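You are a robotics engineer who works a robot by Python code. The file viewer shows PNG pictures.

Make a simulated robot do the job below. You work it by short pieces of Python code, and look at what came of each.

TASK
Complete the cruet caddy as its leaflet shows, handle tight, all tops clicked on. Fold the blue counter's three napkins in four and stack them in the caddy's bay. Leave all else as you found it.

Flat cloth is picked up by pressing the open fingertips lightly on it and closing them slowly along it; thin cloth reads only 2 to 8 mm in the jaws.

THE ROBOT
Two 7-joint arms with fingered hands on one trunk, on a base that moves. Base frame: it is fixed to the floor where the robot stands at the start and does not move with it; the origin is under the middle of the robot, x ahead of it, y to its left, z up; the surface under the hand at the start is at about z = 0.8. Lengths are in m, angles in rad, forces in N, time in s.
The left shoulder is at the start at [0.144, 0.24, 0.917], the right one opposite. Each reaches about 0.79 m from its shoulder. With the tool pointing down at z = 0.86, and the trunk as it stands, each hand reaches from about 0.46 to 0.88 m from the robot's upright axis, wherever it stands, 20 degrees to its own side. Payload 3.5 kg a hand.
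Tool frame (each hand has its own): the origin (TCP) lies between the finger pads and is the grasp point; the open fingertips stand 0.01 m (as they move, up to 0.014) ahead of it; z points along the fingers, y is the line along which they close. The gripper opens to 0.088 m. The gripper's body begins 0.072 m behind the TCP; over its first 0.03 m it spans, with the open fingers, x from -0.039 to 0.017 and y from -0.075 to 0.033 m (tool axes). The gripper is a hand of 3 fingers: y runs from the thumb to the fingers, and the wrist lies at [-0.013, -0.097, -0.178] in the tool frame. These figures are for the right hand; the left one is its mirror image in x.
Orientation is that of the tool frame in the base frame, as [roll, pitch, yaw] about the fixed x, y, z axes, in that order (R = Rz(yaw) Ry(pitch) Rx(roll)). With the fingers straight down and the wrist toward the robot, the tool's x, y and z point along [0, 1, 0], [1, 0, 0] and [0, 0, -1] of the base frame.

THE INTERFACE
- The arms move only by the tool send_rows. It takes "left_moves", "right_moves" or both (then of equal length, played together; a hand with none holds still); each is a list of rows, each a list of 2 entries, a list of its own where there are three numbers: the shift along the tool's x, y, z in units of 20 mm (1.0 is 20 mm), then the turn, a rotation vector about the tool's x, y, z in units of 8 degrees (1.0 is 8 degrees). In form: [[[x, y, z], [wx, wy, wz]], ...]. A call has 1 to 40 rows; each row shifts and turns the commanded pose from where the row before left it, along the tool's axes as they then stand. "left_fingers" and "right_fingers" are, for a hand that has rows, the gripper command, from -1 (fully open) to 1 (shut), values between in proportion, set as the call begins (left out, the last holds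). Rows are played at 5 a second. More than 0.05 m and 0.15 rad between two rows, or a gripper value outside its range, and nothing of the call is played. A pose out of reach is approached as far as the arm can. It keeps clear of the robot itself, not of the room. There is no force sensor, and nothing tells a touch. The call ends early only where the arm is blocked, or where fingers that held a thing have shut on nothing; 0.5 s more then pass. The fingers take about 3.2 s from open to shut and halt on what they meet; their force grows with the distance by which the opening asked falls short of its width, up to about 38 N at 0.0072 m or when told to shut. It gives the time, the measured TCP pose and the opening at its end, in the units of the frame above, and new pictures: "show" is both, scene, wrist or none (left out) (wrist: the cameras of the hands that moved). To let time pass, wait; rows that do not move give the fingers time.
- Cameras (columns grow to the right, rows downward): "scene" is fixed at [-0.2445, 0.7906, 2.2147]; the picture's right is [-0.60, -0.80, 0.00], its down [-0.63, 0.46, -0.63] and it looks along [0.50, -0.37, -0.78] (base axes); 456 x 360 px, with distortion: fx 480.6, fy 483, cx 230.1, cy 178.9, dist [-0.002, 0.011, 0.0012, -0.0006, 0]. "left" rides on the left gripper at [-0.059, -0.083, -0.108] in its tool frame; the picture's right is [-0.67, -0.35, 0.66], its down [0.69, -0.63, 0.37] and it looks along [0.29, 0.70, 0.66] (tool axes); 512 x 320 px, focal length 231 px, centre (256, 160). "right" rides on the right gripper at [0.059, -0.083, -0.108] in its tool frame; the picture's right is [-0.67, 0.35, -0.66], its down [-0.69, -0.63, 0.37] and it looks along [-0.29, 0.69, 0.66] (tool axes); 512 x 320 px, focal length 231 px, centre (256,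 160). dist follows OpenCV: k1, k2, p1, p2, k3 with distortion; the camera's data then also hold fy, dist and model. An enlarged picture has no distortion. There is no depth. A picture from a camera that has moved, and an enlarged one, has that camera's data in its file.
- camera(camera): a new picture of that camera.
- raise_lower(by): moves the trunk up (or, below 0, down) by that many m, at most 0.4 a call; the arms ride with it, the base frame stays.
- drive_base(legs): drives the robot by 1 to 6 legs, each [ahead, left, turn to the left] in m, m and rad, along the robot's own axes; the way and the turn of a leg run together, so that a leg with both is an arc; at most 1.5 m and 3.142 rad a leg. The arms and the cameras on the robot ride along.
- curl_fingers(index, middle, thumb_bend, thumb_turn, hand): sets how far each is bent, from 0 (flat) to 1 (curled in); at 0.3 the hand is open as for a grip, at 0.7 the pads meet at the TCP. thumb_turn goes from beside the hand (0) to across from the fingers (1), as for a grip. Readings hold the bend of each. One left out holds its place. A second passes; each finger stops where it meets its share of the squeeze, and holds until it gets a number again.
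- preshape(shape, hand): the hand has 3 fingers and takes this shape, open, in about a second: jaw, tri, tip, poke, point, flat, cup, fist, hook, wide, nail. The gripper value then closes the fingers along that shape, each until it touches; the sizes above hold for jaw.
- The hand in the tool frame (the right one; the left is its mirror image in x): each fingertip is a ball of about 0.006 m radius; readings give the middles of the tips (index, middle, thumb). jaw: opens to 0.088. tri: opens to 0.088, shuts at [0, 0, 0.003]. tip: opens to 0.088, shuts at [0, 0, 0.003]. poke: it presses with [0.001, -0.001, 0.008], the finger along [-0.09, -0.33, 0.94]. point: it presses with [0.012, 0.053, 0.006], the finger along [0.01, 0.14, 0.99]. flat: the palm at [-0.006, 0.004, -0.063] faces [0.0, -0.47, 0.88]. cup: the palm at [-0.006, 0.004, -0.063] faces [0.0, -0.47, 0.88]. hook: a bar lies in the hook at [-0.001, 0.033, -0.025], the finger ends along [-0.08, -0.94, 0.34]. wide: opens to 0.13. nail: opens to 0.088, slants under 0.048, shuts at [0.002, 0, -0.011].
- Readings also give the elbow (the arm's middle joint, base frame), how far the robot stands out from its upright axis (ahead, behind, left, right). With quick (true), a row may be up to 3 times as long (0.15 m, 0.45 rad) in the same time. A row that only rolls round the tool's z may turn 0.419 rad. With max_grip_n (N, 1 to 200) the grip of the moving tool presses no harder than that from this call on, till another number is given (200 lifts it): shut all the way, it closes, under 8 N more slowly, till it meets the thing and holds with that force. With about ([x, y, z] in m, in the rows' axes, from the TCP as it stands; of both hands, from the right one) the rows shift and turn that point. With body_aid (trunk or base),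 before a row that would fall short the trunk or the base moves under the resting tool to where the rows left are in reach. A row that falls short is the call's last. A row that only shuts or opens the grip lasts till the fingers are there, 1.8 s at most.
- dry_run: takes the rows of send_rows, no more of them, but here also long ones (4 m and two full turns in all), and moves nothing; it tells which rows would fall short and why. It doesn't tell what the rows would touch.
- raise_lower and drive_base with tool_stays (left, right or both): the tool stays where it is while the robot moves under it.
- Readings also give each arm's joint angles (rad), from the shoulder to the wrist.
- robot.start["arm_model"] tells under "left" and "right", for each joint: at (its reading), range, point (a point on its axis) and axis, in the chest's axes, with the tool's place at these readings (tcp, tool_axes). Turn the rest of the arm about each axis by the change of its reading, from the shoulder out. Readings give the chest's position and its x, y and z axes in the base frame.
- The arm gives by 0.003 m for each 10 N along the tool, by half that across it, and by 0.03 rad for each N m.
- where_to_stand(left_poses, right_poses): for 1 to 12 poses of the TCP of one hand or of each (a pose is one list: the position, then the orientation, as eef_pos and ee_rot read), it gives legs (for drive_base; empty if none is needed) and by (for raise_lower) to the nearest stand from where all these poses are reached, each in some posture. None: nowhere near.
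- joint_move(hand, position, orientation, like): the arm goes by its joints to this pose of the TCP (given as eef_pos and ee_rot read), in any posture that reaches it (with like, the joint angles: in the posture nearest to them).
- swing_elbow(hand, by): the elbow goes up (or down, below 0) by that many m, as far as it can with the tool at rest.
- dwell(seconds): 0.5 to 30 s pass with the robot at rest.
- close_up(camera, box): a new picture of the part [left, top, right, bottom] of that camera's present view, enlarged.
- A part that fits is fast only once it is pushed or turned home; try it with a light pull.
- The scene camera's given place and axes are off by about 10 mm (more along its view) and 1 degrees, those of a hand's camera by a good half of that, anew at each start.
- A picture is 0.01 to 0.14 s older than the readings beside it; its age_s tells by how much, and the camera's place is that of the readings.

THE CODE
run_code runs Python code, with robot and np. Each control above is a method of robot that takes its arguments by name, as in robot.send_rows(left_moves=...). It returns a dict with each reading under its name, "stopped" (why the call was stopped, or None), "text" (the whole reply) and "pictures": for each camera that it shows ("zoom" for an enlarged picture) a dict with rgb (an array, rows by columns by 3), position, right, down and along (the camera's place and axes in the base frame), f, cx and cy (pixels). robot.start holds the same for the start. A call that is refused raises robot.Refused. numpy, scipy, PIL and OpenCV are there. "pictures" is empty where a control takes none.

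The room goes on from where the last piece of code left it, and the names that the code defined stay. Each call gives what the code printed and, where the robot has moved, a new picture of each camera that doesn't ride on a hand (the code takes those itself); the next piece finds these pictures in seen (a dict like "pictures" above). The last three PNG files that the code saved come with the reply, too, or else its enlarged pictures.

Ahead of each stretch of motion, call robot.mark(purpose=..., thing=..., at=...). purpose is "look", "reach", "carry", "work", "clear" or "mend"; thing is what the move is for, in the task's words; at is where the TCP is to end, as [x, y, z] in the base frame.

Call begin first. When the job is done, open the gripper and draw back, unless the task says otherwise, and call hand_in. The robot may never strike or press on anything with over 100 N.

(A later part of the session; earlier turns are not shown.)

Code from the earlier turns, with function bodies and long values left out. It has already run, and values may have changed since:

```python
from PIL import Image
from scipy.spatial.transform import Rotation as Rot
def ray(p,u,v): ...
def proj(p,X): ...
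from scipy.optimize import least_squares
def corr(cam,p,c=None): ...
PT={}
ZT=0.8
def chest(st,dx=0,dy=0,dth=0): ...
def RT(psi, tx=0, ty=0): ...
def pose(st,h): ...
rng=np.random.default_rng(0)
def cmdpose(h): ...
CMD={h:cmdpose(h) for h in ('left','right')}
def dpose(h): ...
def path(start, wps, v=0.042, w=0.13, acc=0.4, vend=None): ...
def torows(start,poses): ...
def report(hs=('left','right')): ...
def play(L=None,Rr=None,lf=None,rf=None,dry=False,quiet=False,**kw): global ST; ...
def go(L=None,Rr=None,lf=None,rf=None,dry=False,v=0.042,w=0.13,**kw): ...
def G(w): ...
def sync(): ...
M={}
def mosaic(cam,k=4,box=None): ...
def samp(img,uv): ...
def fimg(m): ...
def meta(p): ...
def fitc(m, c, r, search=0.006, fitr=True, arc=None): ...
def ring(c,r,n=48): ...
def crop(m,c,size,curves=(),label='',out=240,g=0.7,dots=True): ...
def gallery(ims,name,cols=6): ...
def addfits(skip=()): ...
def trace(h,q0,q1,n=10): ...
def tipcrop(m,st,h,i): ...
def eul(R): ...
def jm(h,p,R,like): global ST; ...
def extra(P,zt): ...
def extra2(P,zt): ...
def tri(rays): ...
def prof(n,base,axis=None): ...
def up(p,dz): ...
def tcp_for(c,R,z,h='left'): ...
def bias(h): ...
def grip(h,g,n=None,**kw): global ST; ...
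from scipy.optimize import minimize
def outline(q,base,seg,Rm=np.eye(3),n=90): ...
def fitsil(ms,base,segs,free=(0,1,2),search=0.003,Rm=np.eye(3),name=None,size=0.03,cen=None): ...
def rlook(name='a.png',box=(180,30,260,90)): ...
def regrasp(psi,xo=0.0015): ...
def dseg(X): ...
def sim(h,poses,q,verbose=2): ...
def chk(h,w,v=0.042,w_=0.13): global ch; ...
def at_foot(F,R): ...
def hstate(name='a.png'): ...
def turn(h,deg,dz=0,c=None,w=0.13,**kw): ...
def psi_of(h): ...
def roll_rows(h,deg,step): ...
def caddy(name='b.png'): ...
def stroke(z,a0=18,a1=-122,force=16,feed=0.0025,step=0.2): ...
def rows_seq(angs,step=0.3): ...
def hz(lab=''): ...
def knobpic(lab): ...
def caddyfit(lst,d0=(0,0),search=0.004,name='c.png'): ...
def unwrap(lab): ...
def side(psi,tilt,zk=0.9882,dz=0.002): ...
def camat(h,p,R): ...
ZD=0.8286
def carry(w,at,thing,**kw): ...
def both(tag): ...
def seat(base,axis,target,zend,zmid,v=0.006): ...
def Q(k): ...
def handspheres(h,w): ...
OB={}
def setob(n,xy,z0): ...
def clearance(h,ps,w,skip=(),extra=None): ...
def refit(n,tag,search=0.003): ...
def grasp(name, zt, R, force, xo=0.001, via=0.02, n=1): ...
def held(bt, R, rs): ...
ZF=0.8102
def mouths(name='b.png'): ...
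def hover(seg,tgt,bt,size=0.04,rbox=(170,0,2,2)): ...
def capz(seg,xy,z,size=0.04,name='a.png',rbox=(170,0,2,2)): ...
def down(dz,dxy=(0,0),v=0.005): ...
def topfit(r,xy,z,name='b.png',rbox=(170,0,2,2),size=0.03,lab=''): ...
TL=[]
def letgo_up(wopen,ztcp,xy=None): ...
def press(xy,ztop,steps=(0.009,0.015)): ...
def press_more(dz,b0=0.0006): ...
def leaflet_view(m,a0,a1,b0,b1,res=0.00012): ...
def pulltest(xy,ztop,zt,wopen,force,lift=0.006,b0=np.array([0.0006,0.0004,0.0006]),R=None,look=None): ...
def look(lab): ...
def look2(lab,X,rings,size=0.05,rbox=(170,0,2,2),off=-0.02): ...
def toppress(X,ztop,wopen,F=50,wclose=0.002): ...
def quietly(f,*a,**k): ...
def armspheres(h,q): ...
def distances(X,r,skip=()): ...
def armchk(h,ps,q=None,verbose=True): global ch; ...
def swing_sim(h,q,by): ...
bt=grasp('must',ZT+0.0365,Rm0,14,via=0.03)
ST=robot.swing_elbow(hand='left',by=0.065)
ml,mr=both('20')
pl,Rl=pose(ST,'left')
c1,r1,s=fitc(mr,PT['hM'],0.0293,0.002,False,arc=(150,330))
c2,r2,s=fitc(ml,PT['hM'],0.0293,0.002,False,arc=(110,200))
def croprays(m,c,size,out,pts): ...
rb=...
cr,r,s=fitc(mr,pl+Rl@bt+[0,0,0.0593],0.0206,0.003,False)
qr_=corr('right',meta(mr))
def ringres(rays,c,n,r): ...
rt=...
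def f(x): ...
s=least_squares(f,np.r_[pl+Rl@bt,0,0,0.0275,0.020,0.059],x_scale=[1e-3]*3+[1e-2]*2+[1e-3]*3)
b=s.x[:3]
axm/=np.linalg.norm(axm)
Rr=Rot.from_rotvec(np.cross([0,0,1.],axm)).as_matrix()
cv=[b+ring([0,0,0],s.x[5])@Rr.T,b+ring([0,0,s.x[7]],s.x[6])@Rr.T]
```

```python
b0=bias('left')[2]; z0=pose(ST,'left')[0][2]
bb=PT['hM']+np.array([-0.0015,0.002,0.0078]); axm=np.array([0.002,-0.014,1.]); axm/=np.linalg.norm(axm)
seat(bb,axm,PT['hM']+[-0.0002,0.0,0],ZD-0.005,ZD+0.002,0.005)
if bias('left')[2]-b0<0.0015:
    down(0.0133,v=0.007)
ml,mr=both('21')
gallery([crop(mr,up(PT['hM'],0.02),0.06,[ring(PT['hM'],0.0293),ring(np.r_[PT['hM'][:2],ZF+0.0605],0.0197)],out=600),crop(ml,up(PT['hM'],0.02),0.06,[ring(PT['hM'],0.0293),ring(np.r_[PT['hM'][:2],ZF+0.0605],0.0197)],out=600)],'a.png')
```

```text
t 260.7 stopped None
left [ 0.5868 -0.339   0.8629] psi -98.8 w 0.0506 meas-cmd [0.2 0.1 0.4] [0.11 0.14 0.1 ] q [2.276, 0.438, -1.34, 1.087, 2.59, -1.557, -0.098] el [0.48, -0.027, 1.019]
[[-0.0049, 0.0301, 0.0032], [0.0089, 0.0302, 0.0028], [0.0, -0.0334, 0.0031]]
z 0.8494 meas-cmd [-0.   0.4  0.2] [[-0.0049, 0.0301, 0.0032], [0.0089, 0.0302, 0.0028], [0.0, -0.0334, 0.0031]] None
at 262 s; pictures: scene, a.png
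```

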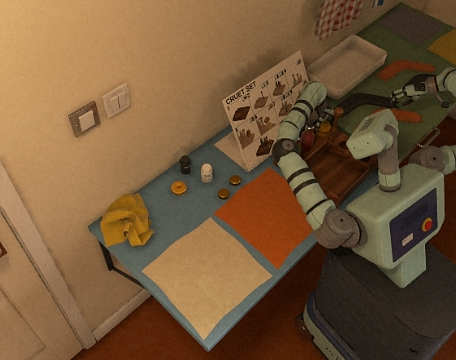

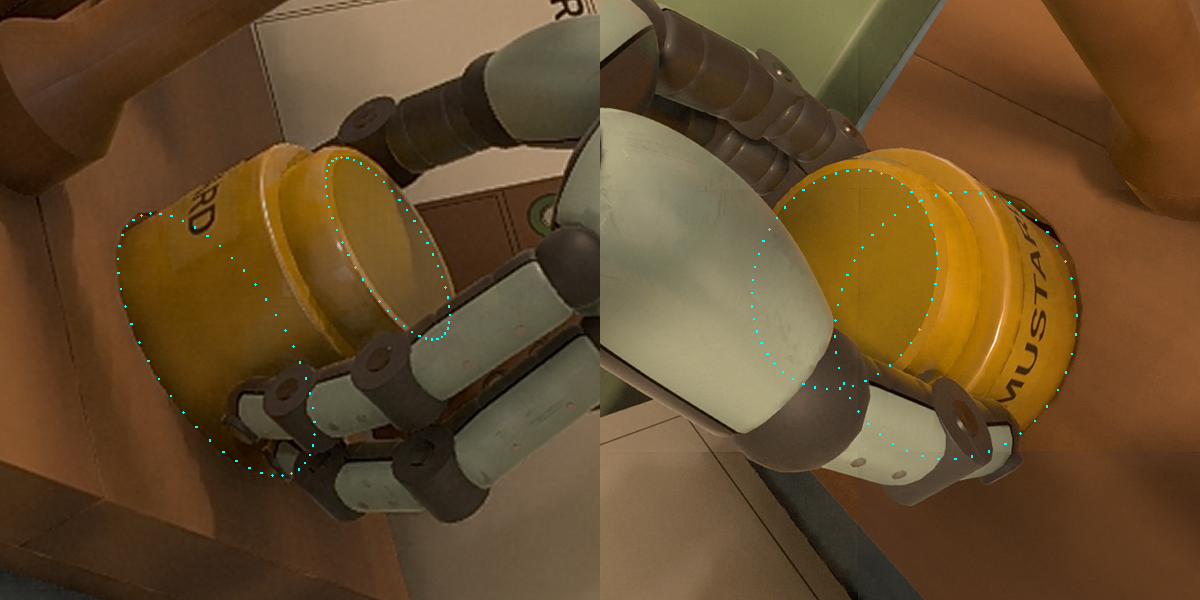

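```python
OB['must']=[(*PT['hM'][:2],ZF,ZF+0.06,0.028)]
ch=chest(ST)
for psi in (-90,-97,-104,-112):
    for tx,ty in ((0,0),(0,-4)):
        R=RT(psi,tx,ty); p=np.r_[PT['hM'][:2],ZF+0.049+0.0215]-R@[0.001,0,0.003]
        print(psi,tx,ty,end=' '); clearance('left',[(up(p,d),R) for d in (0,0.02,0.04,0.06,0.09)],0.02,skip=('must',))
R=RT(-100,0,-2); p=np.r_[PT['hM'][:2],ZF+0.049+0.0215]-R@[0.001,0,0.003]
Rk=RT(0,0,-2); pk=np.r_[PT['knob'][:2],ZT+0.0222]-Rk@[0.001,0,0.003]
pc,Rc=CMD['left']
wl=[(up(pc,0.06)+[0.003,0,0],None,0.03),((0.592,-0.30,0.995),RT(-95,8,-5),0.04),((0.585,-0.15,1.0),RT(-70,5,-3),0.08),((0.60,0.15,0.97),RT(-15,0,-2),0.1),(up(pk,0.10)+[-0.02,-0.01,0],Rk,0.04),(up(pk,0.042),Rk,0,0.025)]
ps=path(CMD['left'],wl+[(pk,Rk)]); q1,_,_=armchk('left',ps); clearance('left',ps,0.072,skip=('knob',)); go(L=wl+[(pk,Rk)],dry=True)
w=[(up(pk,0.08),None,0.05),((0.58,0.05,0.99),RT(-45,0,-2),0.12),((0.587,-0.2,1.0),RT(-90,0,-2),0.05),((0.592,-0.318,0.985),R,0.03),(up(p,0.05),R,0.02),(p,R,0,0.015)]
ps=path((pk,Rk),w); armchk('left',ps,q1); clearance('left',ps,0.02,skip=('knob','must'),extra=np.array([[x,y,0.018,0.01] for x,y in ((0.02,0),(-0.02,0),(0,0.02),(0,-0.02),(0.014,0.014),(-0.014,0.014),(0.014,-0.014),(-0.014,-0.014))]))
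```

```text
-90 0 0 clearance mm {'handle': (20, 0, 14), 'red': (35, 0, 15)}
-90 0 -4 clearance mm {'handle': (27, 1, 14)}
-97 0 0 clearance mm {'handle': (22, 0, 14), 'red': (30, 0, 18)}
-97 0 -4 clearance mm {'handle': (28, 1, 14), 'red': (31, 0, 18)}
-104 0 0 clearance mm {'handle': (23, 0, 14), 'red': (26, 0, 18)}
-104 0 -4 clearance mm {'handle': (29, 1, 14), 'red': (30, 0, 18)}
-112 0 0 clearance mm {'handle': (23, 1, 4), 'red': (26, 0, 18)}
-112 0 -4 clearance mm {'handle': (28, 1, 4), 'red': (30, 0, 18)}
arm: ik err 0.000 end elbow [0.313 0.286 1.007] q [ 1.96  1.69 -1.55  1.33  2.1  -1.04  0.36] {'green': (27, 0, 7), 'red': (40, 0, 10), 'handle': (53, 0, 12)}
clearance mm {'must': (5, 0, 10), 'handle': (20, 0, 18), 'red': (30, 0, 18), 'pepper': (33, 22, 2)}
24 rows; ['every row is in reach']
arm: ik err 0.000 end elbow [0.485 0.004 1.014] q [ 2.23  0.54 -1.28  1.2   2.56 -1.41 -0.21] {'green': (40, 22, 8), 'red': (57, 22, 11)}
clearance mm {'handle': (19, 17, 21), 'red': (19, 15, 27), 'green': (22, 13, 27), 'salt': (35, 3, 21)}
at 262 s; pictures: scene
```

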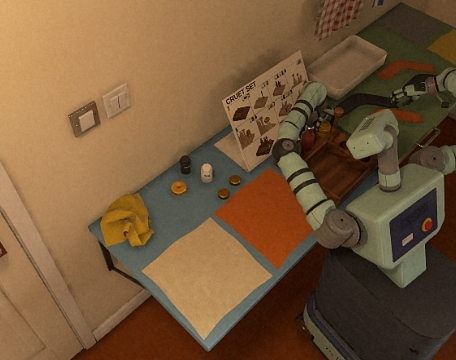

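```python
robot.mark(purpose='clear',thing='mustard jar',at=[float(a) for a in wl[1][0]])
play([CMD['left']],lf=G(0.072),quiet=True); sync()
Rk=RT(0); pk=np.r_[PT['knob'][:2],ZT+0.0222]-Rk@[0.001,0,0.003]
wl[-2]=(up(pk,0.10)+[-0.02,-0.01,0],Rk,0.04); wl[-1]=(up(pk,0.04),Rk,0,0.025)
ps=path(CMD['left'],wl)
robot.mark(purpose='reach',thing='mustard lid',at=[float(a) for a in pk])
# the fingers narrow slowly; they are clear of the jar before they reach its width
n=3
play(ps[:n],quiet=True) if False else None
go(L=wl)
c=refit('knob','L22')
b,_,x=fitsil([M['L22']],np.r_[c[:2],ZT],[[(0,28),(13,28),(16,25)]],(0,1),0.001,name='b.png',size=0.05); print(b,x)
for z in (0.014,0.015,0.016,0.017):
    cc,r,s=fitc(M['L22'],np.r_[c[:2],ZT+z],0.025,0.001,True); print(z,((cc-c)[:2]*1000).round(1),round(r,4),round(s,3))
mr=mosaic('right',6,(170,106,2,1)); ms=mosaic('scene',6,(304,60,1,2)); g=np.r_[PT['hM'][:2],ZF+0.060]; rs=[]; ims=[]
for m in (mr,ms):
    cc,r,s=fitc(m,g,0.0197,0.002,False); q=corr(m['cam'],meta(m)); rs.append(ray(q,*proj(q,cc))); ims.append(crop(m,cc,0.04,[ring(cc,r)],out=480))
gallery(ims,'c.png'); X,e=tri(rs); print(X,e,(X-g)*1000); PT['mustM']=X
```

```text
t 268.3 stopped None
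left [0.6977 0.2756 0.8674] psi -0.1 w 0.0735 meas-cmd [ 0.4 -0.3  0.6] [-0.11  0.09 -0.1 ] q [1.709, 1.662, -1.054, 1.321, 2.021, -1.306, 0.487] el [0.315, 0.292, 0.993]
knob shift [-0.1 -0.3  0. ] r 9.0
[0.6967 0.2764 0.8016] [-0.45 -0.18]
0.014 [0.7 0.4] 0.0252 0.307
0.015 [0.1 0.1] 0.025 0.307
0.016 [-0.4 -0.3] 0.0249 0.307
0.017 [-1.  -0.6] 0.0247 0.307
[ 0.5868 -0.3378  0.8717] [0.0004, 0.0004] [ 0.3609 -0.7396  1.5051]
at 268 s; pictures: scene, a.png, b.png, c.png
```

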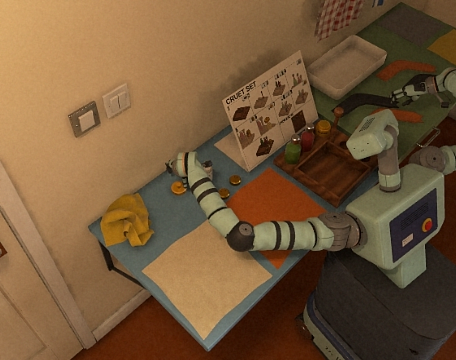

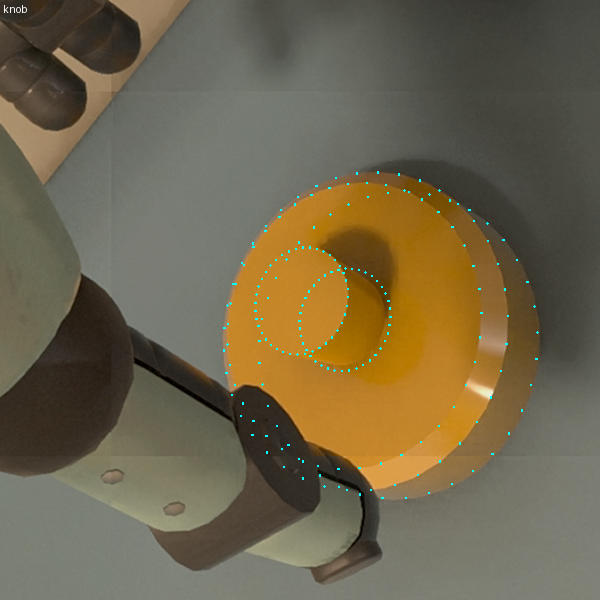

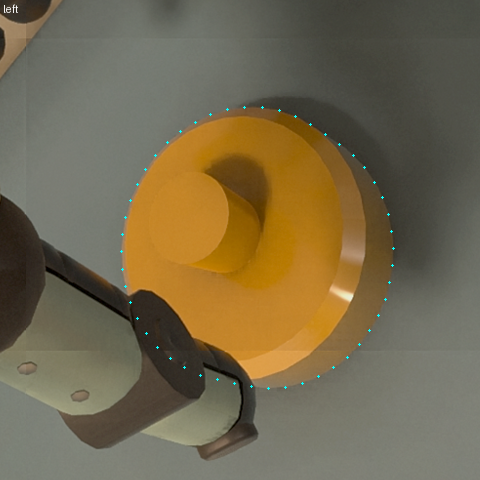

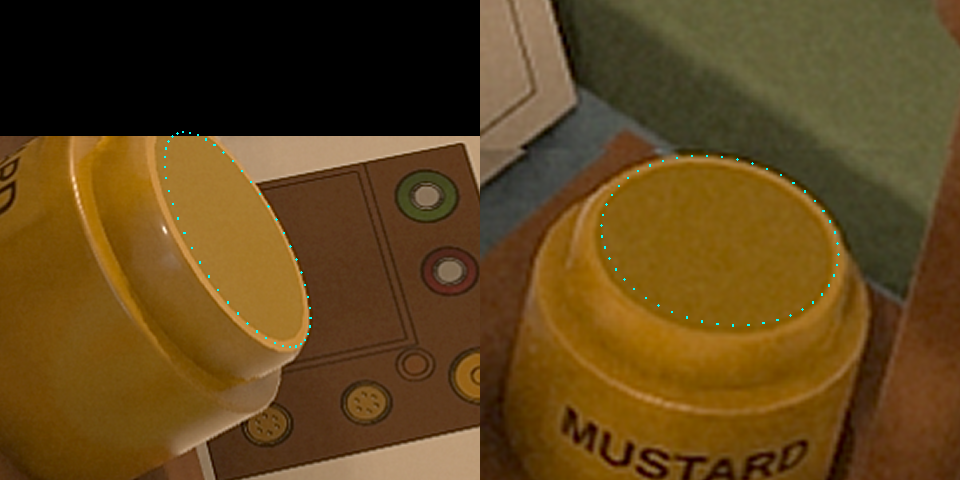

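```python
PT['knob'][:2]=(c[:2]+b[:2])/2
p=np.r_[PT['knob'][:2],ZT+0.0222]-Rk@[0.001,0,0.003]-bias('left')
go(L=[(up(p,0.012),Rk,0.006,0.008),(p,Rk,0,0.005)],lf=G(0.03),quiet=True)
play([CMD['left']],lf=1.0,max_grip_n=10); print(ST['left_fingertips'])
pl,Rl=pose(ST,'left'); bt=Rl.T@(np.r_[PT['knob'][:2],ZT]-pl); print(bt); OB.pop('knob')
PT['mustM']=np.array([0.5861,-0.3373,0.8705])
R=RT(-98); p=up(PT['mustM'],0.006)-R@bt
w=[(up(CMD['left'][0],0.08)+[-0.01,0,0],None,0.05),((0.58,0.05,0.995),RT(-45),0.12),((0.587,-0.2,1.005),RT(-90),0.05),((0.592,-0.318,0.99),R,0.03),(up(p,0.04),R,0.02),(p,R,0,0.015)]
ps=path(CMD['left'],w+[(up(p,-0.017),R)]); ch=chest(ST); q,c1,e=armchk('left',ps)
if c1>0.008:
    carry(w,up(p,-0.017),'mustard lid',v=0.04)
    LSEG=[[(0,28),(12.3,28),(15.2,25)]]
    ml=mosaic('left',4,(192,120,2,2)); mr=mosaic('right',6,(128,80,2,2)); pl,Rl=pose(ST,'left')
    b,Rr,x=fitsil([ml,mr],pl+Rl@bt,LSEG,(0,1,2,3,4),0.001,np.eye(3),'a.png',0.05); print(x,'base-target',((b-PT['mustM'])*1000).round(1),Rr[:,2])
    jr=[ring(np.r_[PT['mustM'][:2],z],r) for z,r in ((0.8705,0.0197),(0.8595,0.0275),(0.8286,0.0275))]
    gallery([crop(ml,up(PT['mustM'],-0.01),0.055,jr,out=600),crop(mr,up(PT['mustM'],-0.01),0.055,jr,out=600)],'b.png')
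```

```text
t 272.1 stopped None
left [0.6967 0.2754 0.8263] psi -0.1 w 0.0108 meas-cmd [ 0.2 -0.4  0.2] [-0.11  0.09 -0.1 ] q [1.609, 1.672, -1.07, 1.37, 1.977, -1.168, 0.464] el [0.31, 0.296, 0.984]
[[-0.0053, 0.0054, 0.0038], [0.0081, 0.006, 0.0034], [0.0002, -0.0176, 0.0021]]
[0.0012 0.0002 0.0247]
arm: ik err 0.000 end elbow [0.492 0.001 0.968] q [ 2.06  0.48 -0.97  1.25  2.3  -1.59  0.  ] {'green': (16, 22, 8), 'red': (45, 22, 10)}
left 22 rows; ik err 0.000 lowest elbow [ 0.491 -0.002  0.979] end [ 0.491 -0.002  0.979] q [ 2.1   0.47 -0.97  1.22  2.33 -1.62  0.01]
23 rows; ['every row is in reach']
t 277.9 stopped None
left [ 0.5853 -0.3371  0.9009] psi -97.8 w 0.0095 meas-cmd [ 0.3 -0.2 -0.3] [ 0.02 -0.    0.21] q [2.101, 0.482, -0.963, 1.244, 2.327, -1.618, 0.031] el [0.491, 0.001, 0.98]
[[-0.004, 0.0051, 0.0038], [0.0097, 0.0054, 0.0022], [-0.0004, -0.0174, 0.0025]]
[-0.27  2.94  1.13  0.25 -3.73] base-target [0.1 2.8 6.8] [-0.0373 -0.0025  0.9993]
at 278 s; pictures: scene, a.png, b.png
```

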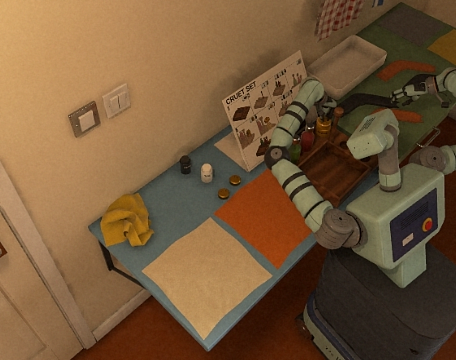

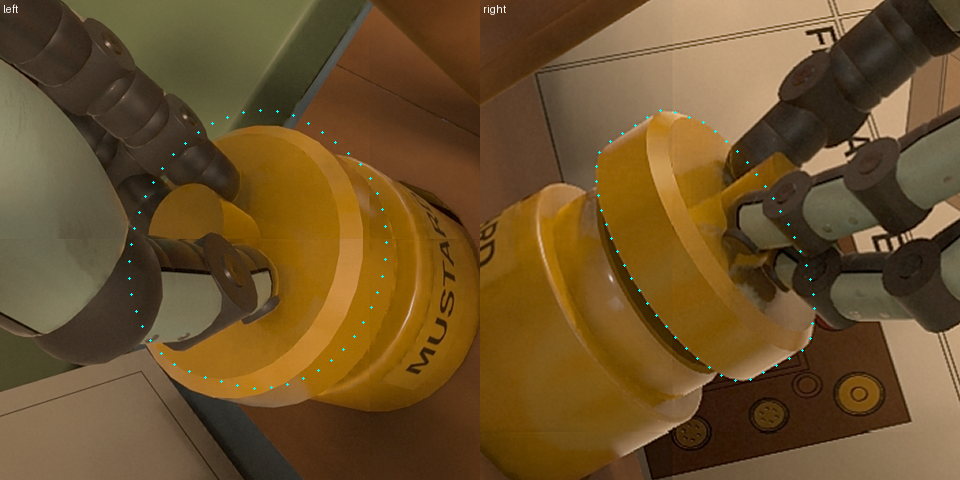

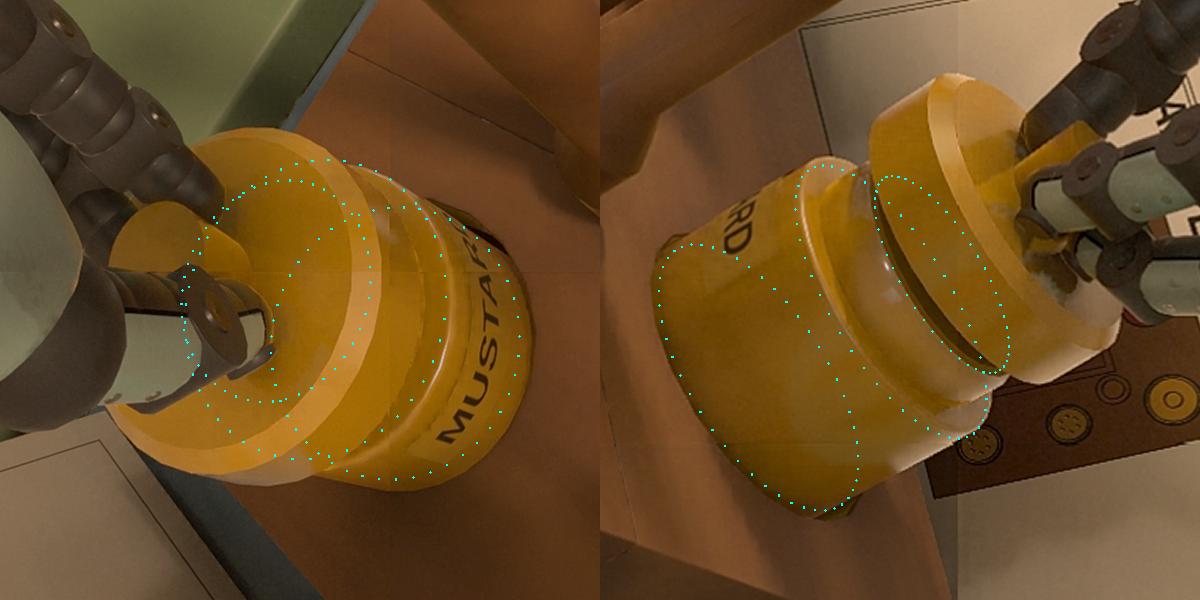

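```python
def fitrings(ms,base,rings,free=(0,1,2,3,4),search=0.003,name=None,size=0.05,axis=(0,0,1)):
    # rings: (h mm, r mm, half angle of the visible arc, facing the camera)
    qs=[corr(m['cam'],meta(m)) for m in ms]; base=np.array(base,float); free=list(free); Ls=[]
    for q in qs:
        d=q['position']-base; a0=np.arctan2(d[1],d[0]); X=[];T=[]
        for h,r,ha in rings:
            th=a0+np.radians(np.linspace(-ha,ha,int(ha/3))); X.append(np.stack([r*np.cos(th),r*np.sin(th),h+0*th],1)/1000); T.append(np.stack([-np.sin(th),np.cos(th),0*th],1))
        Ls.append((np.concatenate(X),np.concatenate(T)))
    def mk(x):
        d=np.zeros(5); d[free]=x; n=np.array(axis,float)+[d[3]*0.02,d[4]*0.02,0]; n/=np.linalg.norm(n)
        return base+d[:3]/1000,Rot.from_rotvec(np.cross([0,0,1.],n)).as_matrix()
    def sc(x,d):
        b,Rr=mk(x); t=0
        for m,q,(X,T) in zip(ms,qs,Ls):
            Xw=b+X@Rr.T; uv=proj(q,Xw); tt=proj(q,Xw+1e-4*T@Rr.T)-uv; N=np.stack([tt[:,1],-tt[:,0]],1); N/=np.linalg.norm(N,axis=1)[:,None]
            t+=np.sqrt(np.linalg.norm(samp(fimg(m),uv+d*N)-samp(fimg(m),uv-d*N),axis=1)).mean()
        return t
    k=len(free); sc_=np.array([1,1,0.4,0.4,0.4])[free]*search*1000
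    cand=sorted([np.zeros(k)]+[rng.uniform(-1,1,k)*sc_ for i in range(400)],key=lambda x:-sc(x,4))[:6]; res=[]
    for x in cand:
        for d,st in ((3,0.7),(1.3,0.3)):
            s=minimize(lambda x:-sc(x,d),x,method='Nelder-Mead',options=dict(initial_simplex=x+np.r_[np.zeros((1,k)),np.eye(k)*st],xatol=0.03,fatol=1e-4)); x=s.x
        res.append((s.fun,x))
    x=min(res,key=lambda a:a[0])[1]; b,Rr=mk(x)
    if name: gallery([crop(m,b+Rr@[0,0,np.mean([r[0] for r in rings])/1000],size,[(b+X@Rr.T)[::2]],m['cam'],out=600) for m,(X,T) in zip(ms,Ls)],name)
    return b,Rr,x.round(2)
b,Rr,x=fitrings([ml,mr],pl+Rl@(bt+[0,-0.005,0]),[(15.2,25,110),(12.3,28,95),(0,28,70)],name='a.png',size=0.045); print(x,'base-target',((b-PT['mustM'])*1000).round(1),Rr[:,2])
jb,_,x=fitrings([ml,mr],np.r_[PT['mustM'][:2],ZF],[(49,27.2,70),(50,23.2,60)],(0,1,2),0.002,name='b.png',size=0.045); print('jar',x)
```

```text
[ 0.6   0.98 -0.1  -0.85 -0.25] base-target [1.6 5.7 5.6] [-0.0169 -0.0049  0.9998]
jar [-0.1   2.06  1.38]
at 278 s; pictures: a.png, b.png
```

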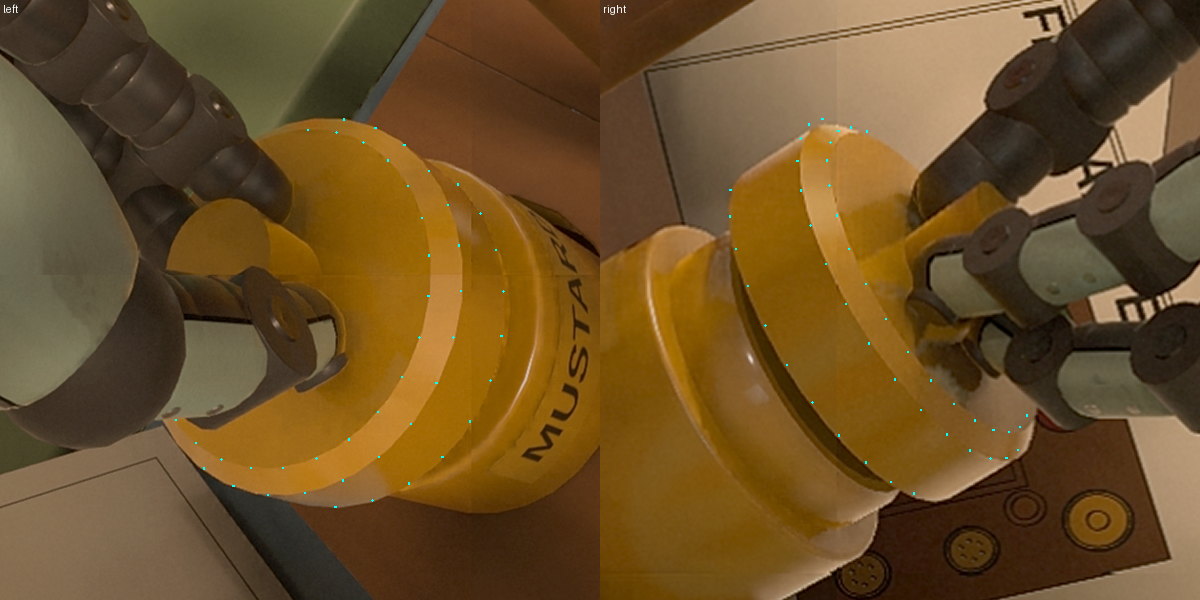

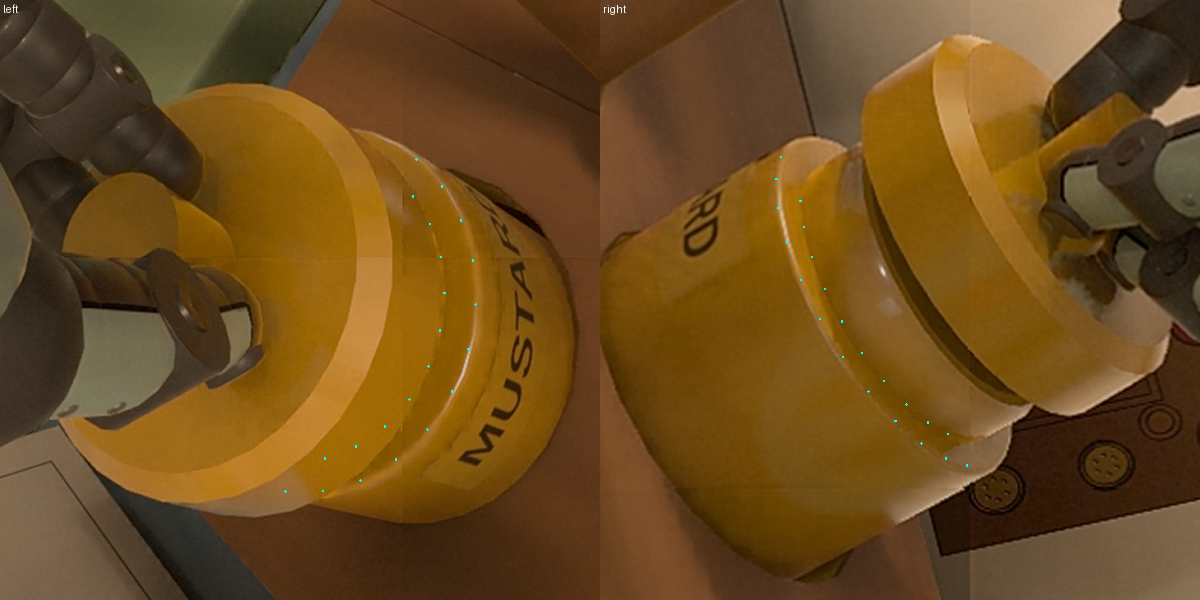

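```python
robot.mark(purpose='work',thing='mustard lid (press on)',at=[0.584,-0.342,0.884])
b0=bias('left')[2]; z0=pose(ST,'left')[0][2]
JM=PT['mustM']+[-0.0005,0.0008,0]
seat(b,np.array([-0.01,-0.003,1.])/np.linalg.norm([-0.01,-0.003,1.]),JM,JM[2]-0.005,JM[2]+0.003,0.005)
f=bias('left')[2]
if f-b0<0.0015: f=down(0.008)
def lidlook(name):
    ml=mosaic('left',4,(192,120,2,2)); mr=mosaic('right',6,(128,80,2,2)); zz=b[2]+pose(ST,'left')[0][2]-z0
    bb,Rr,x=fitrings([ml,mr],np.r_[JM[:2],zz],[(15.2,25,110),(12.3,28,95),(0,28,70)],search=0.0015,name=name,size=0.045); print('lid rel',((bb-JM)*1000).round(1),Rr[:,2]); return bb
lidlook('a.png')
```

```text
t 279.2 stopped None
left [ 0.5828 -0.3421  0.891 ] psi -97.8 w 0.0095 meas-cmd [-0.3 -0.3  0.3] [0.19 0.23 0.21] q [2.086, 0.468, -0.969, 1.246, 2.314, -1.602, 0.031] el [0.491, -0.001, 0.974]
[[-0.004, 0.0051, 0.0038], [0.0097, 0.0054, 0.0022], [-0.0004, -0.0174, 0.0025]]
z 0.8865 meas-cmd [-0.7 -0.1  3.8] [[-0.0052, 0.005, 0.0034], [0.0075, 0.0045, 0.0021], [0.0026, -0.0181, 0.0024]] None
lid rel [-0.6  0.3 -8.4] [-0.0096  0.0123  0.9999]
at 280 s; pictures: scene, a.png
```

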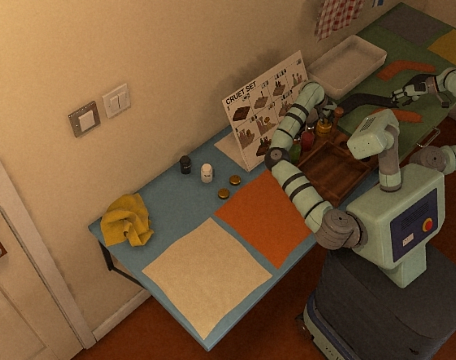

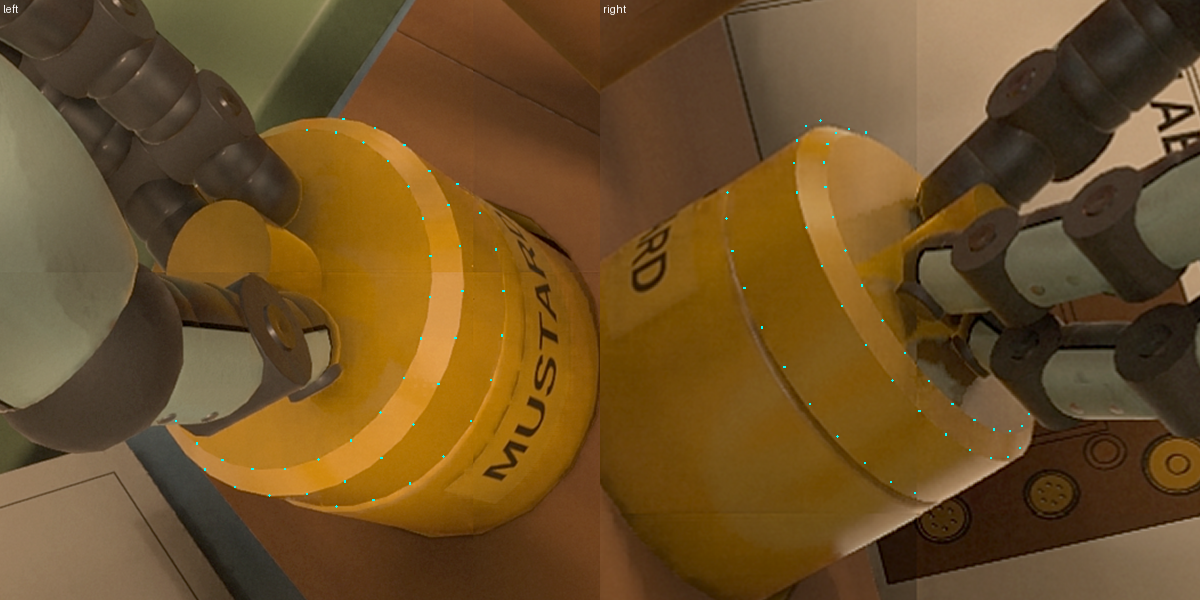

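```python
press_more(0.011,b0)
zs=pose(ST,'left')[0][2]; t=np.array(ST['left_fingertips'])
TL.clear(); rg=[(-0.0084,0.028),(-0.042,0.028)]
look2('pressed',JM,rg,rbox=(128,80,2,2),off=-0.01)
if abs(t[2,0])<0.007:
    pc,Rc=CMD['left']; go(L=[(np.r_[pc[:2],zs+0.0075],Rc,0,0.006)]); print(ST['left_fingertips'])
    look2('pulled',JM,rg,rbox=(128,80,2,2),off=-0.01)
```

```text
z 0.8856 sank 0.9 mm  force 47 N [[-0.0047, 0.0044, 0.0021], [0.0102, 0.0054, 0.0018], [0.0026, -0.0181, 0.0024]] [-1.3 -0.2 13.9] None
t 282.1 stopped None
left [ 0.5828 -0.3422  0.893 ] psi -97.8 w 0.0088 meas-cmd [-0.3 -0.4 -0.1] [0.06 0.14 0.21] q [2.087, 0.466, -0.963, 1.243, 2.314, -1.607, 0.035] el [0.491, -0.002, 0.974]
[[-0.0031, 0.0054, 0.0037], [0.009, 0.0059, 0.0031], [0.0013, -0.0175, 0.0022]]
at 282 s; pictures: scene, b.png
```

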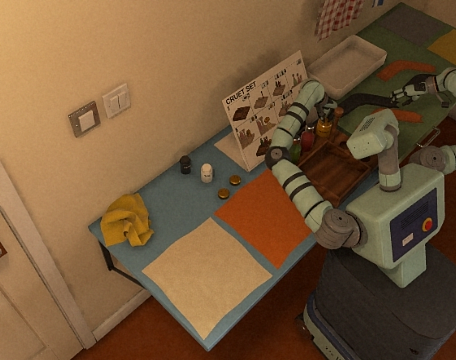

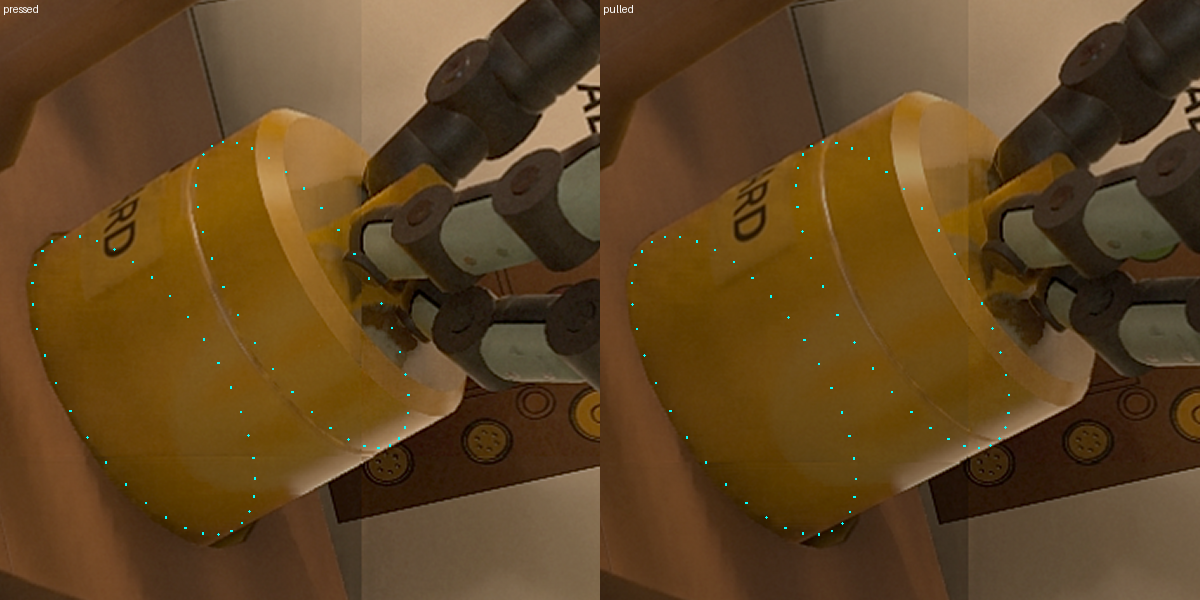

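```python
pc,Rc=CMD['left']; go(L=[(np.r_[pc[:2],zs+0.0008],Rc,0,0.004)],quiet=True)
OB['must']=[(*PT['hM'][:2],ZF,0.877,0.028),(*PT['hM'][:2],0.877,0.891,0.009)]
ch=chest(ST)
for hn in ('hS','hP'):
    print(hn)
    for psi in (-20,-35,-50,-65,-80,-95,-110,-125):
        s=''
        for ty in (0,12,25):
            R=RT(psi,0,ty); p=np.r_[PT[hn][:2],ZF+0.045]-R@[0.001,0,0.003]
            s+=' ty%d: %d'%(ty,1000*quietly(clearance,'left',[(up(p,d),R) for d in (0,0.02,0.04,0.06)],0.06))
        print(psi,s)
for psi in (0,-30,-50,-70):
    s=''
    for ty in (0,12,25):
        R=RT(psi,0,ty); p=np.r_[PT['pepper'][:2],ZT+0.045]-R@[0.001,0,0.003]
        s+=' ty%d: %d'%(ty,1000*quietly(clearance,'left',[(up(p,d),R) for d in (0,0.02,0.04,0.06)],0.058,skip=('pepper','salt')))
    print('pepper pick',psi,s)
Image.new('RGB',(8,8)).save('a.png')
```

```text
hS
-20  ty0: 9 ty12: 21 ty25: 22
-35  ty0: 14 ty12: 30 ty25: 32
-50  ty0: 12 ty12: 31 ty25: 41
-65  ty0: 0 ty12: 21 ty25: 41
-80  ty0: -11 ty12: 11 ty25: 32
-95  ty0: -24 ty12: 0 ty25: 22
-110  ty0: -38 ty12: -13 ty25: 12
-125  ty0: -47 ty12: -26 ty25: 0
hP
-20  ty0: 80 ty12: 85 ty25: 91
-35  ty0: 88 ty12: 95 ty25: 100
-50  ty0: 96 ty12: 106 ty25: 108
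-65  ty0: 88 ty12: 110 ty25: 118
-80  ty0: 71 ty12: 99 ty25: 121
-95  ty0: 50 ty12: 82 ty25: 112
-110  ty0: 26 ty12: 61 ty25: 96
-125  ty0: 3 ty12: 36 ty25: 72
pepper pick 0  ty0: -4 ty12: -3 ty25: -1
pepper pick -30  ty0: 0 ty12: 3 ty25: 7
pepper pick -50  ty0: 8 ty12: 14 ty25: 18
pepper pick -70  ty0: -1 ty12: 28 ty25: 30
at 284 s; pictures: scene, a.png
```

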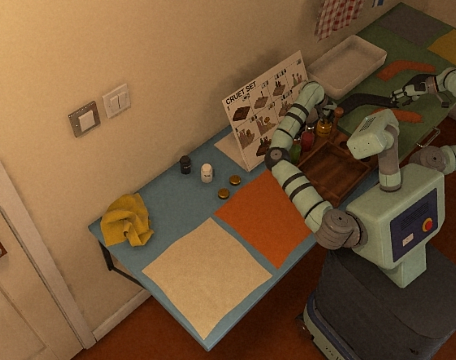

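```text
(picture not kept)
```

```python
Rs0=RT(-25,0,12); ps0=np.r_[PT['salt'][:2],ZT+0.044]-Rs0@[0.001,0,0.003]
pc,Rc=CMD['left']
wl=[(up(pc,0.05)+[0.003,0,0],None,0.03),((0.59,-0.30,0.995),RT(-95),0.04),((0.585,-0.15,1.0),RT(-70,0,4),0.08),((0.585,0.10,0.97),RT(-30,0,10),0.08),(up(ps0,0.10)+[-0.02,0,0],Rs0,0.04),(up(ps0,0.055),Rs0,0,0.025)]
ps=path(CMD['left'],wl+[(ps0,Rs0)]); q1,_,_=armchk('left',ps); clearance('left',ps,0.06,skip=('must',))
bts=Rs0.T@(np.r_[PT['salt'][:2],ZT]-ps0)
Rs1=RT(-48,0,12); ps1=np.r_[PT['hS'][:2],ZD+0.007]-Rs1@bts
def saltpath(p0,x=0.47,z=0.925,a=-60): return [(up(p0,0.06),None,0.04),((0.56,0.06,z),RT(-40,0,12),0.08),((x,-0.12,z),RT(a,0,12),0.08),((x,-0.3,z),RT(-50,0,12),0.04),(up(ps1,0.04),Rs1,0.02),(ps1,Rs1,0,0.015)]
w=saltpath(ps0); ps2=path((ps0,Rs0),w+[(up(ps1,-0.025),Rs1)]); q2,_,_=armchk('left',ps2,q1); clearance('left',ps2,0.04,skip=('salt',),extra=held(bts,Rs0,[(15,23),(45,23)]))
print(len(ps),len(ps2)); play(ps+ps2,dry=True)
```

```text
arm: ik err 0.000 end elbow [0.315 0.289 0.991] q [ 1.67  1.66 -1.03  1.69  1.88 -1.21  0.36] {'green': (25, 0, 8), 'red': (53, 0, 10)}
clearance mm {'salt': (8, 19, 10), 'handle': (22, 0, 14)}
arm: ik err 0.000 end elbow [ 0.471 -0.026  1.049] q [ 2.36  0.47 -1.32  1.89  1.74 -1.64  1.61] {}
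clearance mm {'handle': (5, 14, 7), 'green': (18, 9, 7)}
21 21
42 rows; ["left hand would fall short: row 18, 19, 20 (row 18: the arm would meet the robot's body; short by 0.044 m and 0.035 rad; another posture of the arm reaches the last pose; with body_aid the robot looks for a place from which the rows are in reach)"]
at 284 s; pictures: scene
```

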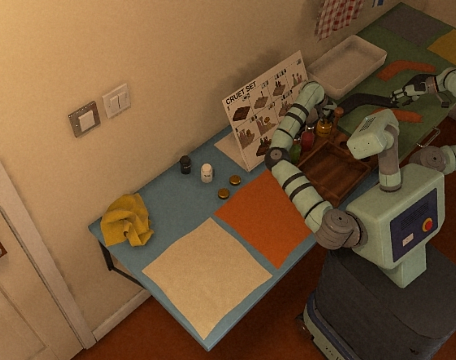

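```python
def drytxt(L,k=None):
    k=k or max(1,int(np.ceil(len(L)/40))); t=robot.dry_run(left_moves=torows(CMD['left'],L[::-1][::k][::-1]))['text'].split('\n')[0]
    return 'ok' if 'every row' in t else 'x%d '%k+t[28:110]
for ty,a,a1,x,z in ((6,-60,-48,0.47,0.915),(0,-60,-45,0.47,0.915),(6,-75,-55,0.46,0.915),(12,-80,-65,0.46,0.915),(6,-85,-60,0.46,0.912),(12,-90,-75,0.455,0.912)):
    R0=RT(-25,0,ty); p0=np.r_[PT['salt'][:2],ZT+0.044]-R0@[0.001,0,0.003]; bts=R0.T@(np.r_[PT['salt'][:2],ZT]-p0)
    R1=RT(a1,0,ty); p1=np.r_[PT['hS'][:2],ZD+0.007]-R1@bts
    w=[(up(p0,0.06),None,0.04),((0.56,0.06,z),RT(-40,0,ty),0.08),((x,-0.12,z),RT(a,0,ty),0.08),((x,-0.33,z),RT(a,0,ty),0.03),(up(p1,0.02),R1,0.015),(p1,R1,0,0.015)]
    a_=path(CMD['left'],wl[:-2]+[(up(p0,0.1),R0,0.04),(p0,R0)]); b_=path((p0,R0),w+[(up(p1,-0.025),R1)])
    print(ty,a,a1,len(a_[::3]),len(b_),drytxt(a_[::-1][::3][::-1]+b_)); armchk('left',b_,q1); clearance('left',b_,0.04,skip=('salt',),extra=held(bts,R0,[(15,23),(45,23)]))
```

```text
6 -60 -48 7 21 ok
arm: ik err 0.000 end elbow [ 0.474 -0.011  1.045] q [ 2.34  0.52 -1.31  1.9   1.73 -1.53  1.58] {'handle': (64, 20, 12)}
clearance mm {'handle': (7, 14, 8), 'green': (17, 9, 7)}
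0 -60 -45 7 21 ok
arm: ik err 0.000 end elbow [0.475 0.001 1.046] q [ 2.33  0.55 -1.32  1.9   1.73 -1.45  1.61] {'handle': (62, 20, 12)}
clearance mm {'handle': (1, 14, 8), 'green': (13, 9, 7), 'pepper': (34, 0, 6)}
6 -75 -55 7 22 ok
arm: ik err 0.000 end elbow [ 0.474 -0.001  1.047] q [ 2.34  0.55 -1.33  1.9   1.72 -1.41  1.4 ] {'handle': (62, 21, 12)}
clearance mm {'handle': (18, 19, 15), 'green': (26, 9, 7)}
12 -80 -65 7 21 ok
arm: ik err 0.000 end elbow [ 0.477 -0.     1.038] q [ 2.3   0.54 -1.29  1.92  1.69 -1.42  1.21] {'handle': (64, 20, 12)}
clearance mm {'handle': (22, 18, 20), 'green': (30, 9, 7)}
6 -85 -60 7 23 ok
arm: ik err 0.000 end elbow [0.474 0.006 1.049] q [ 2.34  0.57 -1.34  1.9   1.73 -1.33  1.28] {'handle': (60, 22, 12)}
clearance mm {'handle': (15, 20, 15), 'green': (31, 9, 7)}
12 -90 -75 7 22 ok
arm: ik err 0.000 end elbow [0.481 0.012 1.029] q [ 2.27  0.58 -1.27  1.91  1.71 -1.31  0.96] {'handle': (60, 21, 12), 'green': (69, 21, 8)}
clearance mm {'handle': (15, 19, 15)}
at 284 s; pictures: scene
```

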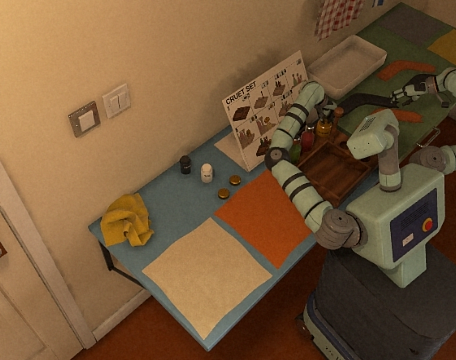

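```python
robot.mark(purpose='clear',thing='mustard lid',at=[float(a) for a in wl[1][0]])
play([CMD['left']],lf=G(0.036),quiet=True); sync()
robot.mark(purpose='reach',thing='salt shaker',at=[float(a) for a in ps0])
go(L=wl,lf=G(0.06))
c=refit('salt','L23')
```

```text
t 291.0 stopped None
left [0.6778 0.1642 0.9029] psi -25.0 w 0.0605 meas-cmd [-0.2 -0.2 -0.4] [-0.03 -0.01 -0.03] q [1.813, 1.649, -1.019, 1.644, 1.993, -1.395, 0.393] el [0.319, 0.287, 1.005]
salt shift [-0.4 -0.2  0. ] r 15.9
at 291 s; pictures: scene, a.png
```

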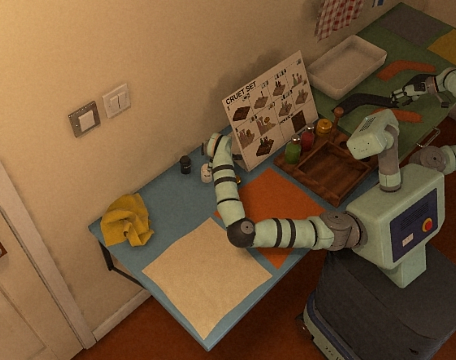

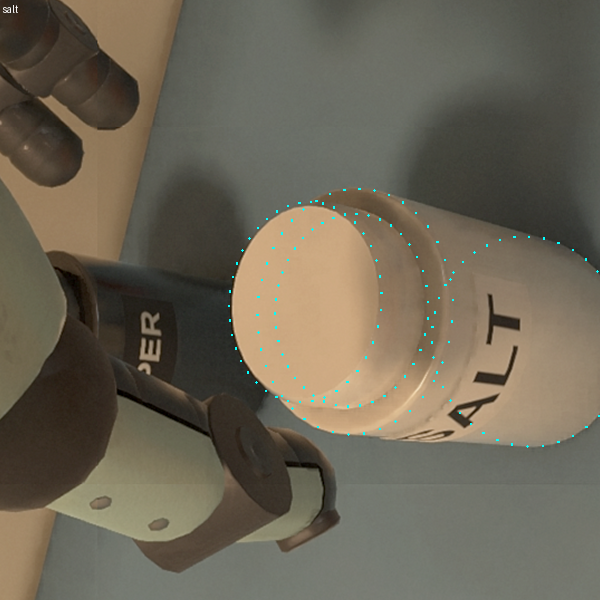

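```python
PT['salt'][:2]=c[:2]
bt=grasp('salt',ZT+0.044,Rs0,12,via=0.03); OB.pop('salt')
p0=CMD['left'][0]; R1=RT(-65,0,12); p1=np.r_[PT['hS'][:2],ZD+0.007]-R1@bt
def frontpath(p0,p1,R1,a,x=0.46,z=0.915,ty=12,yend=-0.33): return [(up(p0,0.06),None,0.04),((0.56,0.06,z),RT(-45,0,ty),0.08),((x,-0.12,z),RT(a,0,ty),0.08),((x,yend,z),RT(a,0,ty),0.025),(up(p1,0.022),R1,0.012),(p1,R1,0,0.012)]
w=frontpath(p0,p1,R1,-80)
ps=path(CMD['left'],w); ch=chest(ST); armchk('left',ps); clearance('left',ps,0.04,extra=held(bt,Rs0,[(15,23),(45,23)]))
SR=[(67,16,150),(0,21,70),(54,21,70)]
def shover(tgt,bt,rbox):
    ml=mosaic('left',4,(192,120,2,2)); mr=mosaic('right',6,rbox); pl,Rl=pose(ST,'left'); M['hl'],M['hr']=ml,mr
    b,Rr,x=fitsil([ml,mr],pl+Rl@bt,[[(0,21),(54,21)]],(0,1,2),0.0015,np.eye(3),'b.png',0.06); print('sil',x,((b-tgt)*1000).round(1))
    b,Rr,x=fitrings([ml,mr],b,SR,search=0.0012,name='a.png',size=0.055); print('rings',x,'base-target',((b-tgt)*1000).round(1),Rr[:,2])
    gallery([crop(m,tgt,0.04,[ring(tgt,0.0224),ring(b,0.021)],out=600) for m in (ml,mr)],'c.png'); return b,Rr
if carry(w,up(p1,-0.025),'salt shaker',v=0.04):
    b,Rr=shover(PT['hS'],bt,(100,50,2,2))
```

```text
left 5 rows; ik err 0.000 lowest elbow [0.315 0.29  0.992] end [0.315 0.29  0.992] q [ 1.69  1.66 -1.05  1.7   1.88 -1.21  0.36]
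thing in tool before closing [1.6 0.6 2.9]
t 294.1 stopped None
left [0.6769 0.164  0.8481] psi -25.0 w 0.0363 meas-cmd [-0.8 -0.3 -0.6] [-0.03 -0.01 -0.03] q [1.684, 1.672, -1.04, 1.721, 1.881, -1.215, 0.379] el [0.311, 0.293, 0.993]
[[-0.0044, 0.0236, 0.0033], [0.0095, 0.0237, 0.0023], [-0.0002, -0.0253, 0.0014]]
arm: ik err 0.000 end elbow [0.471 0.001 1.054] q [ 2.35  0.55 -1.27  1.89  1.76 -1.43  1.18] {}
clearance mm {'handle': (22, 19, 20), 'green': (30, 9, 5)}
left 20 rows; ik err 0.000 lowest elbow [0.316 0.29  0.994] end [0.471 0.001 1.054] q [ 2.35  0.55 -1.27  1.89  1.76 -1.43  1.18]
21 rows; ['every row is in reach']
t 299.1 stopped None
left [ 0.4791 -0.3586  0.8824] psi -65.1 w 0.0343 meas-cmd [-0.1 -0.4  0.3] [ 0.22  0.   -0.09] q [2.382, 0.559, -1.283, 1.892, 1.778, -1.419, 1.189] el [0.468, 0.002, 1.061]
[[-0.005, 0.0212, 0.0032], [0.0088, 0.0227, 0.0034], [-0.0003, -0.0249, 0.0034]]
sil [-0.25  1.97 -0.01] [-0.3  1.8  7.3]
rings [ 0.12  0.26 -0.05 -0.59 -0.64] base-target [-0.2  2.   7.2] [-0.0119 -0.0128  0.9998]
at 299 s; pictures: scene, b.png, a.png, c.png
```

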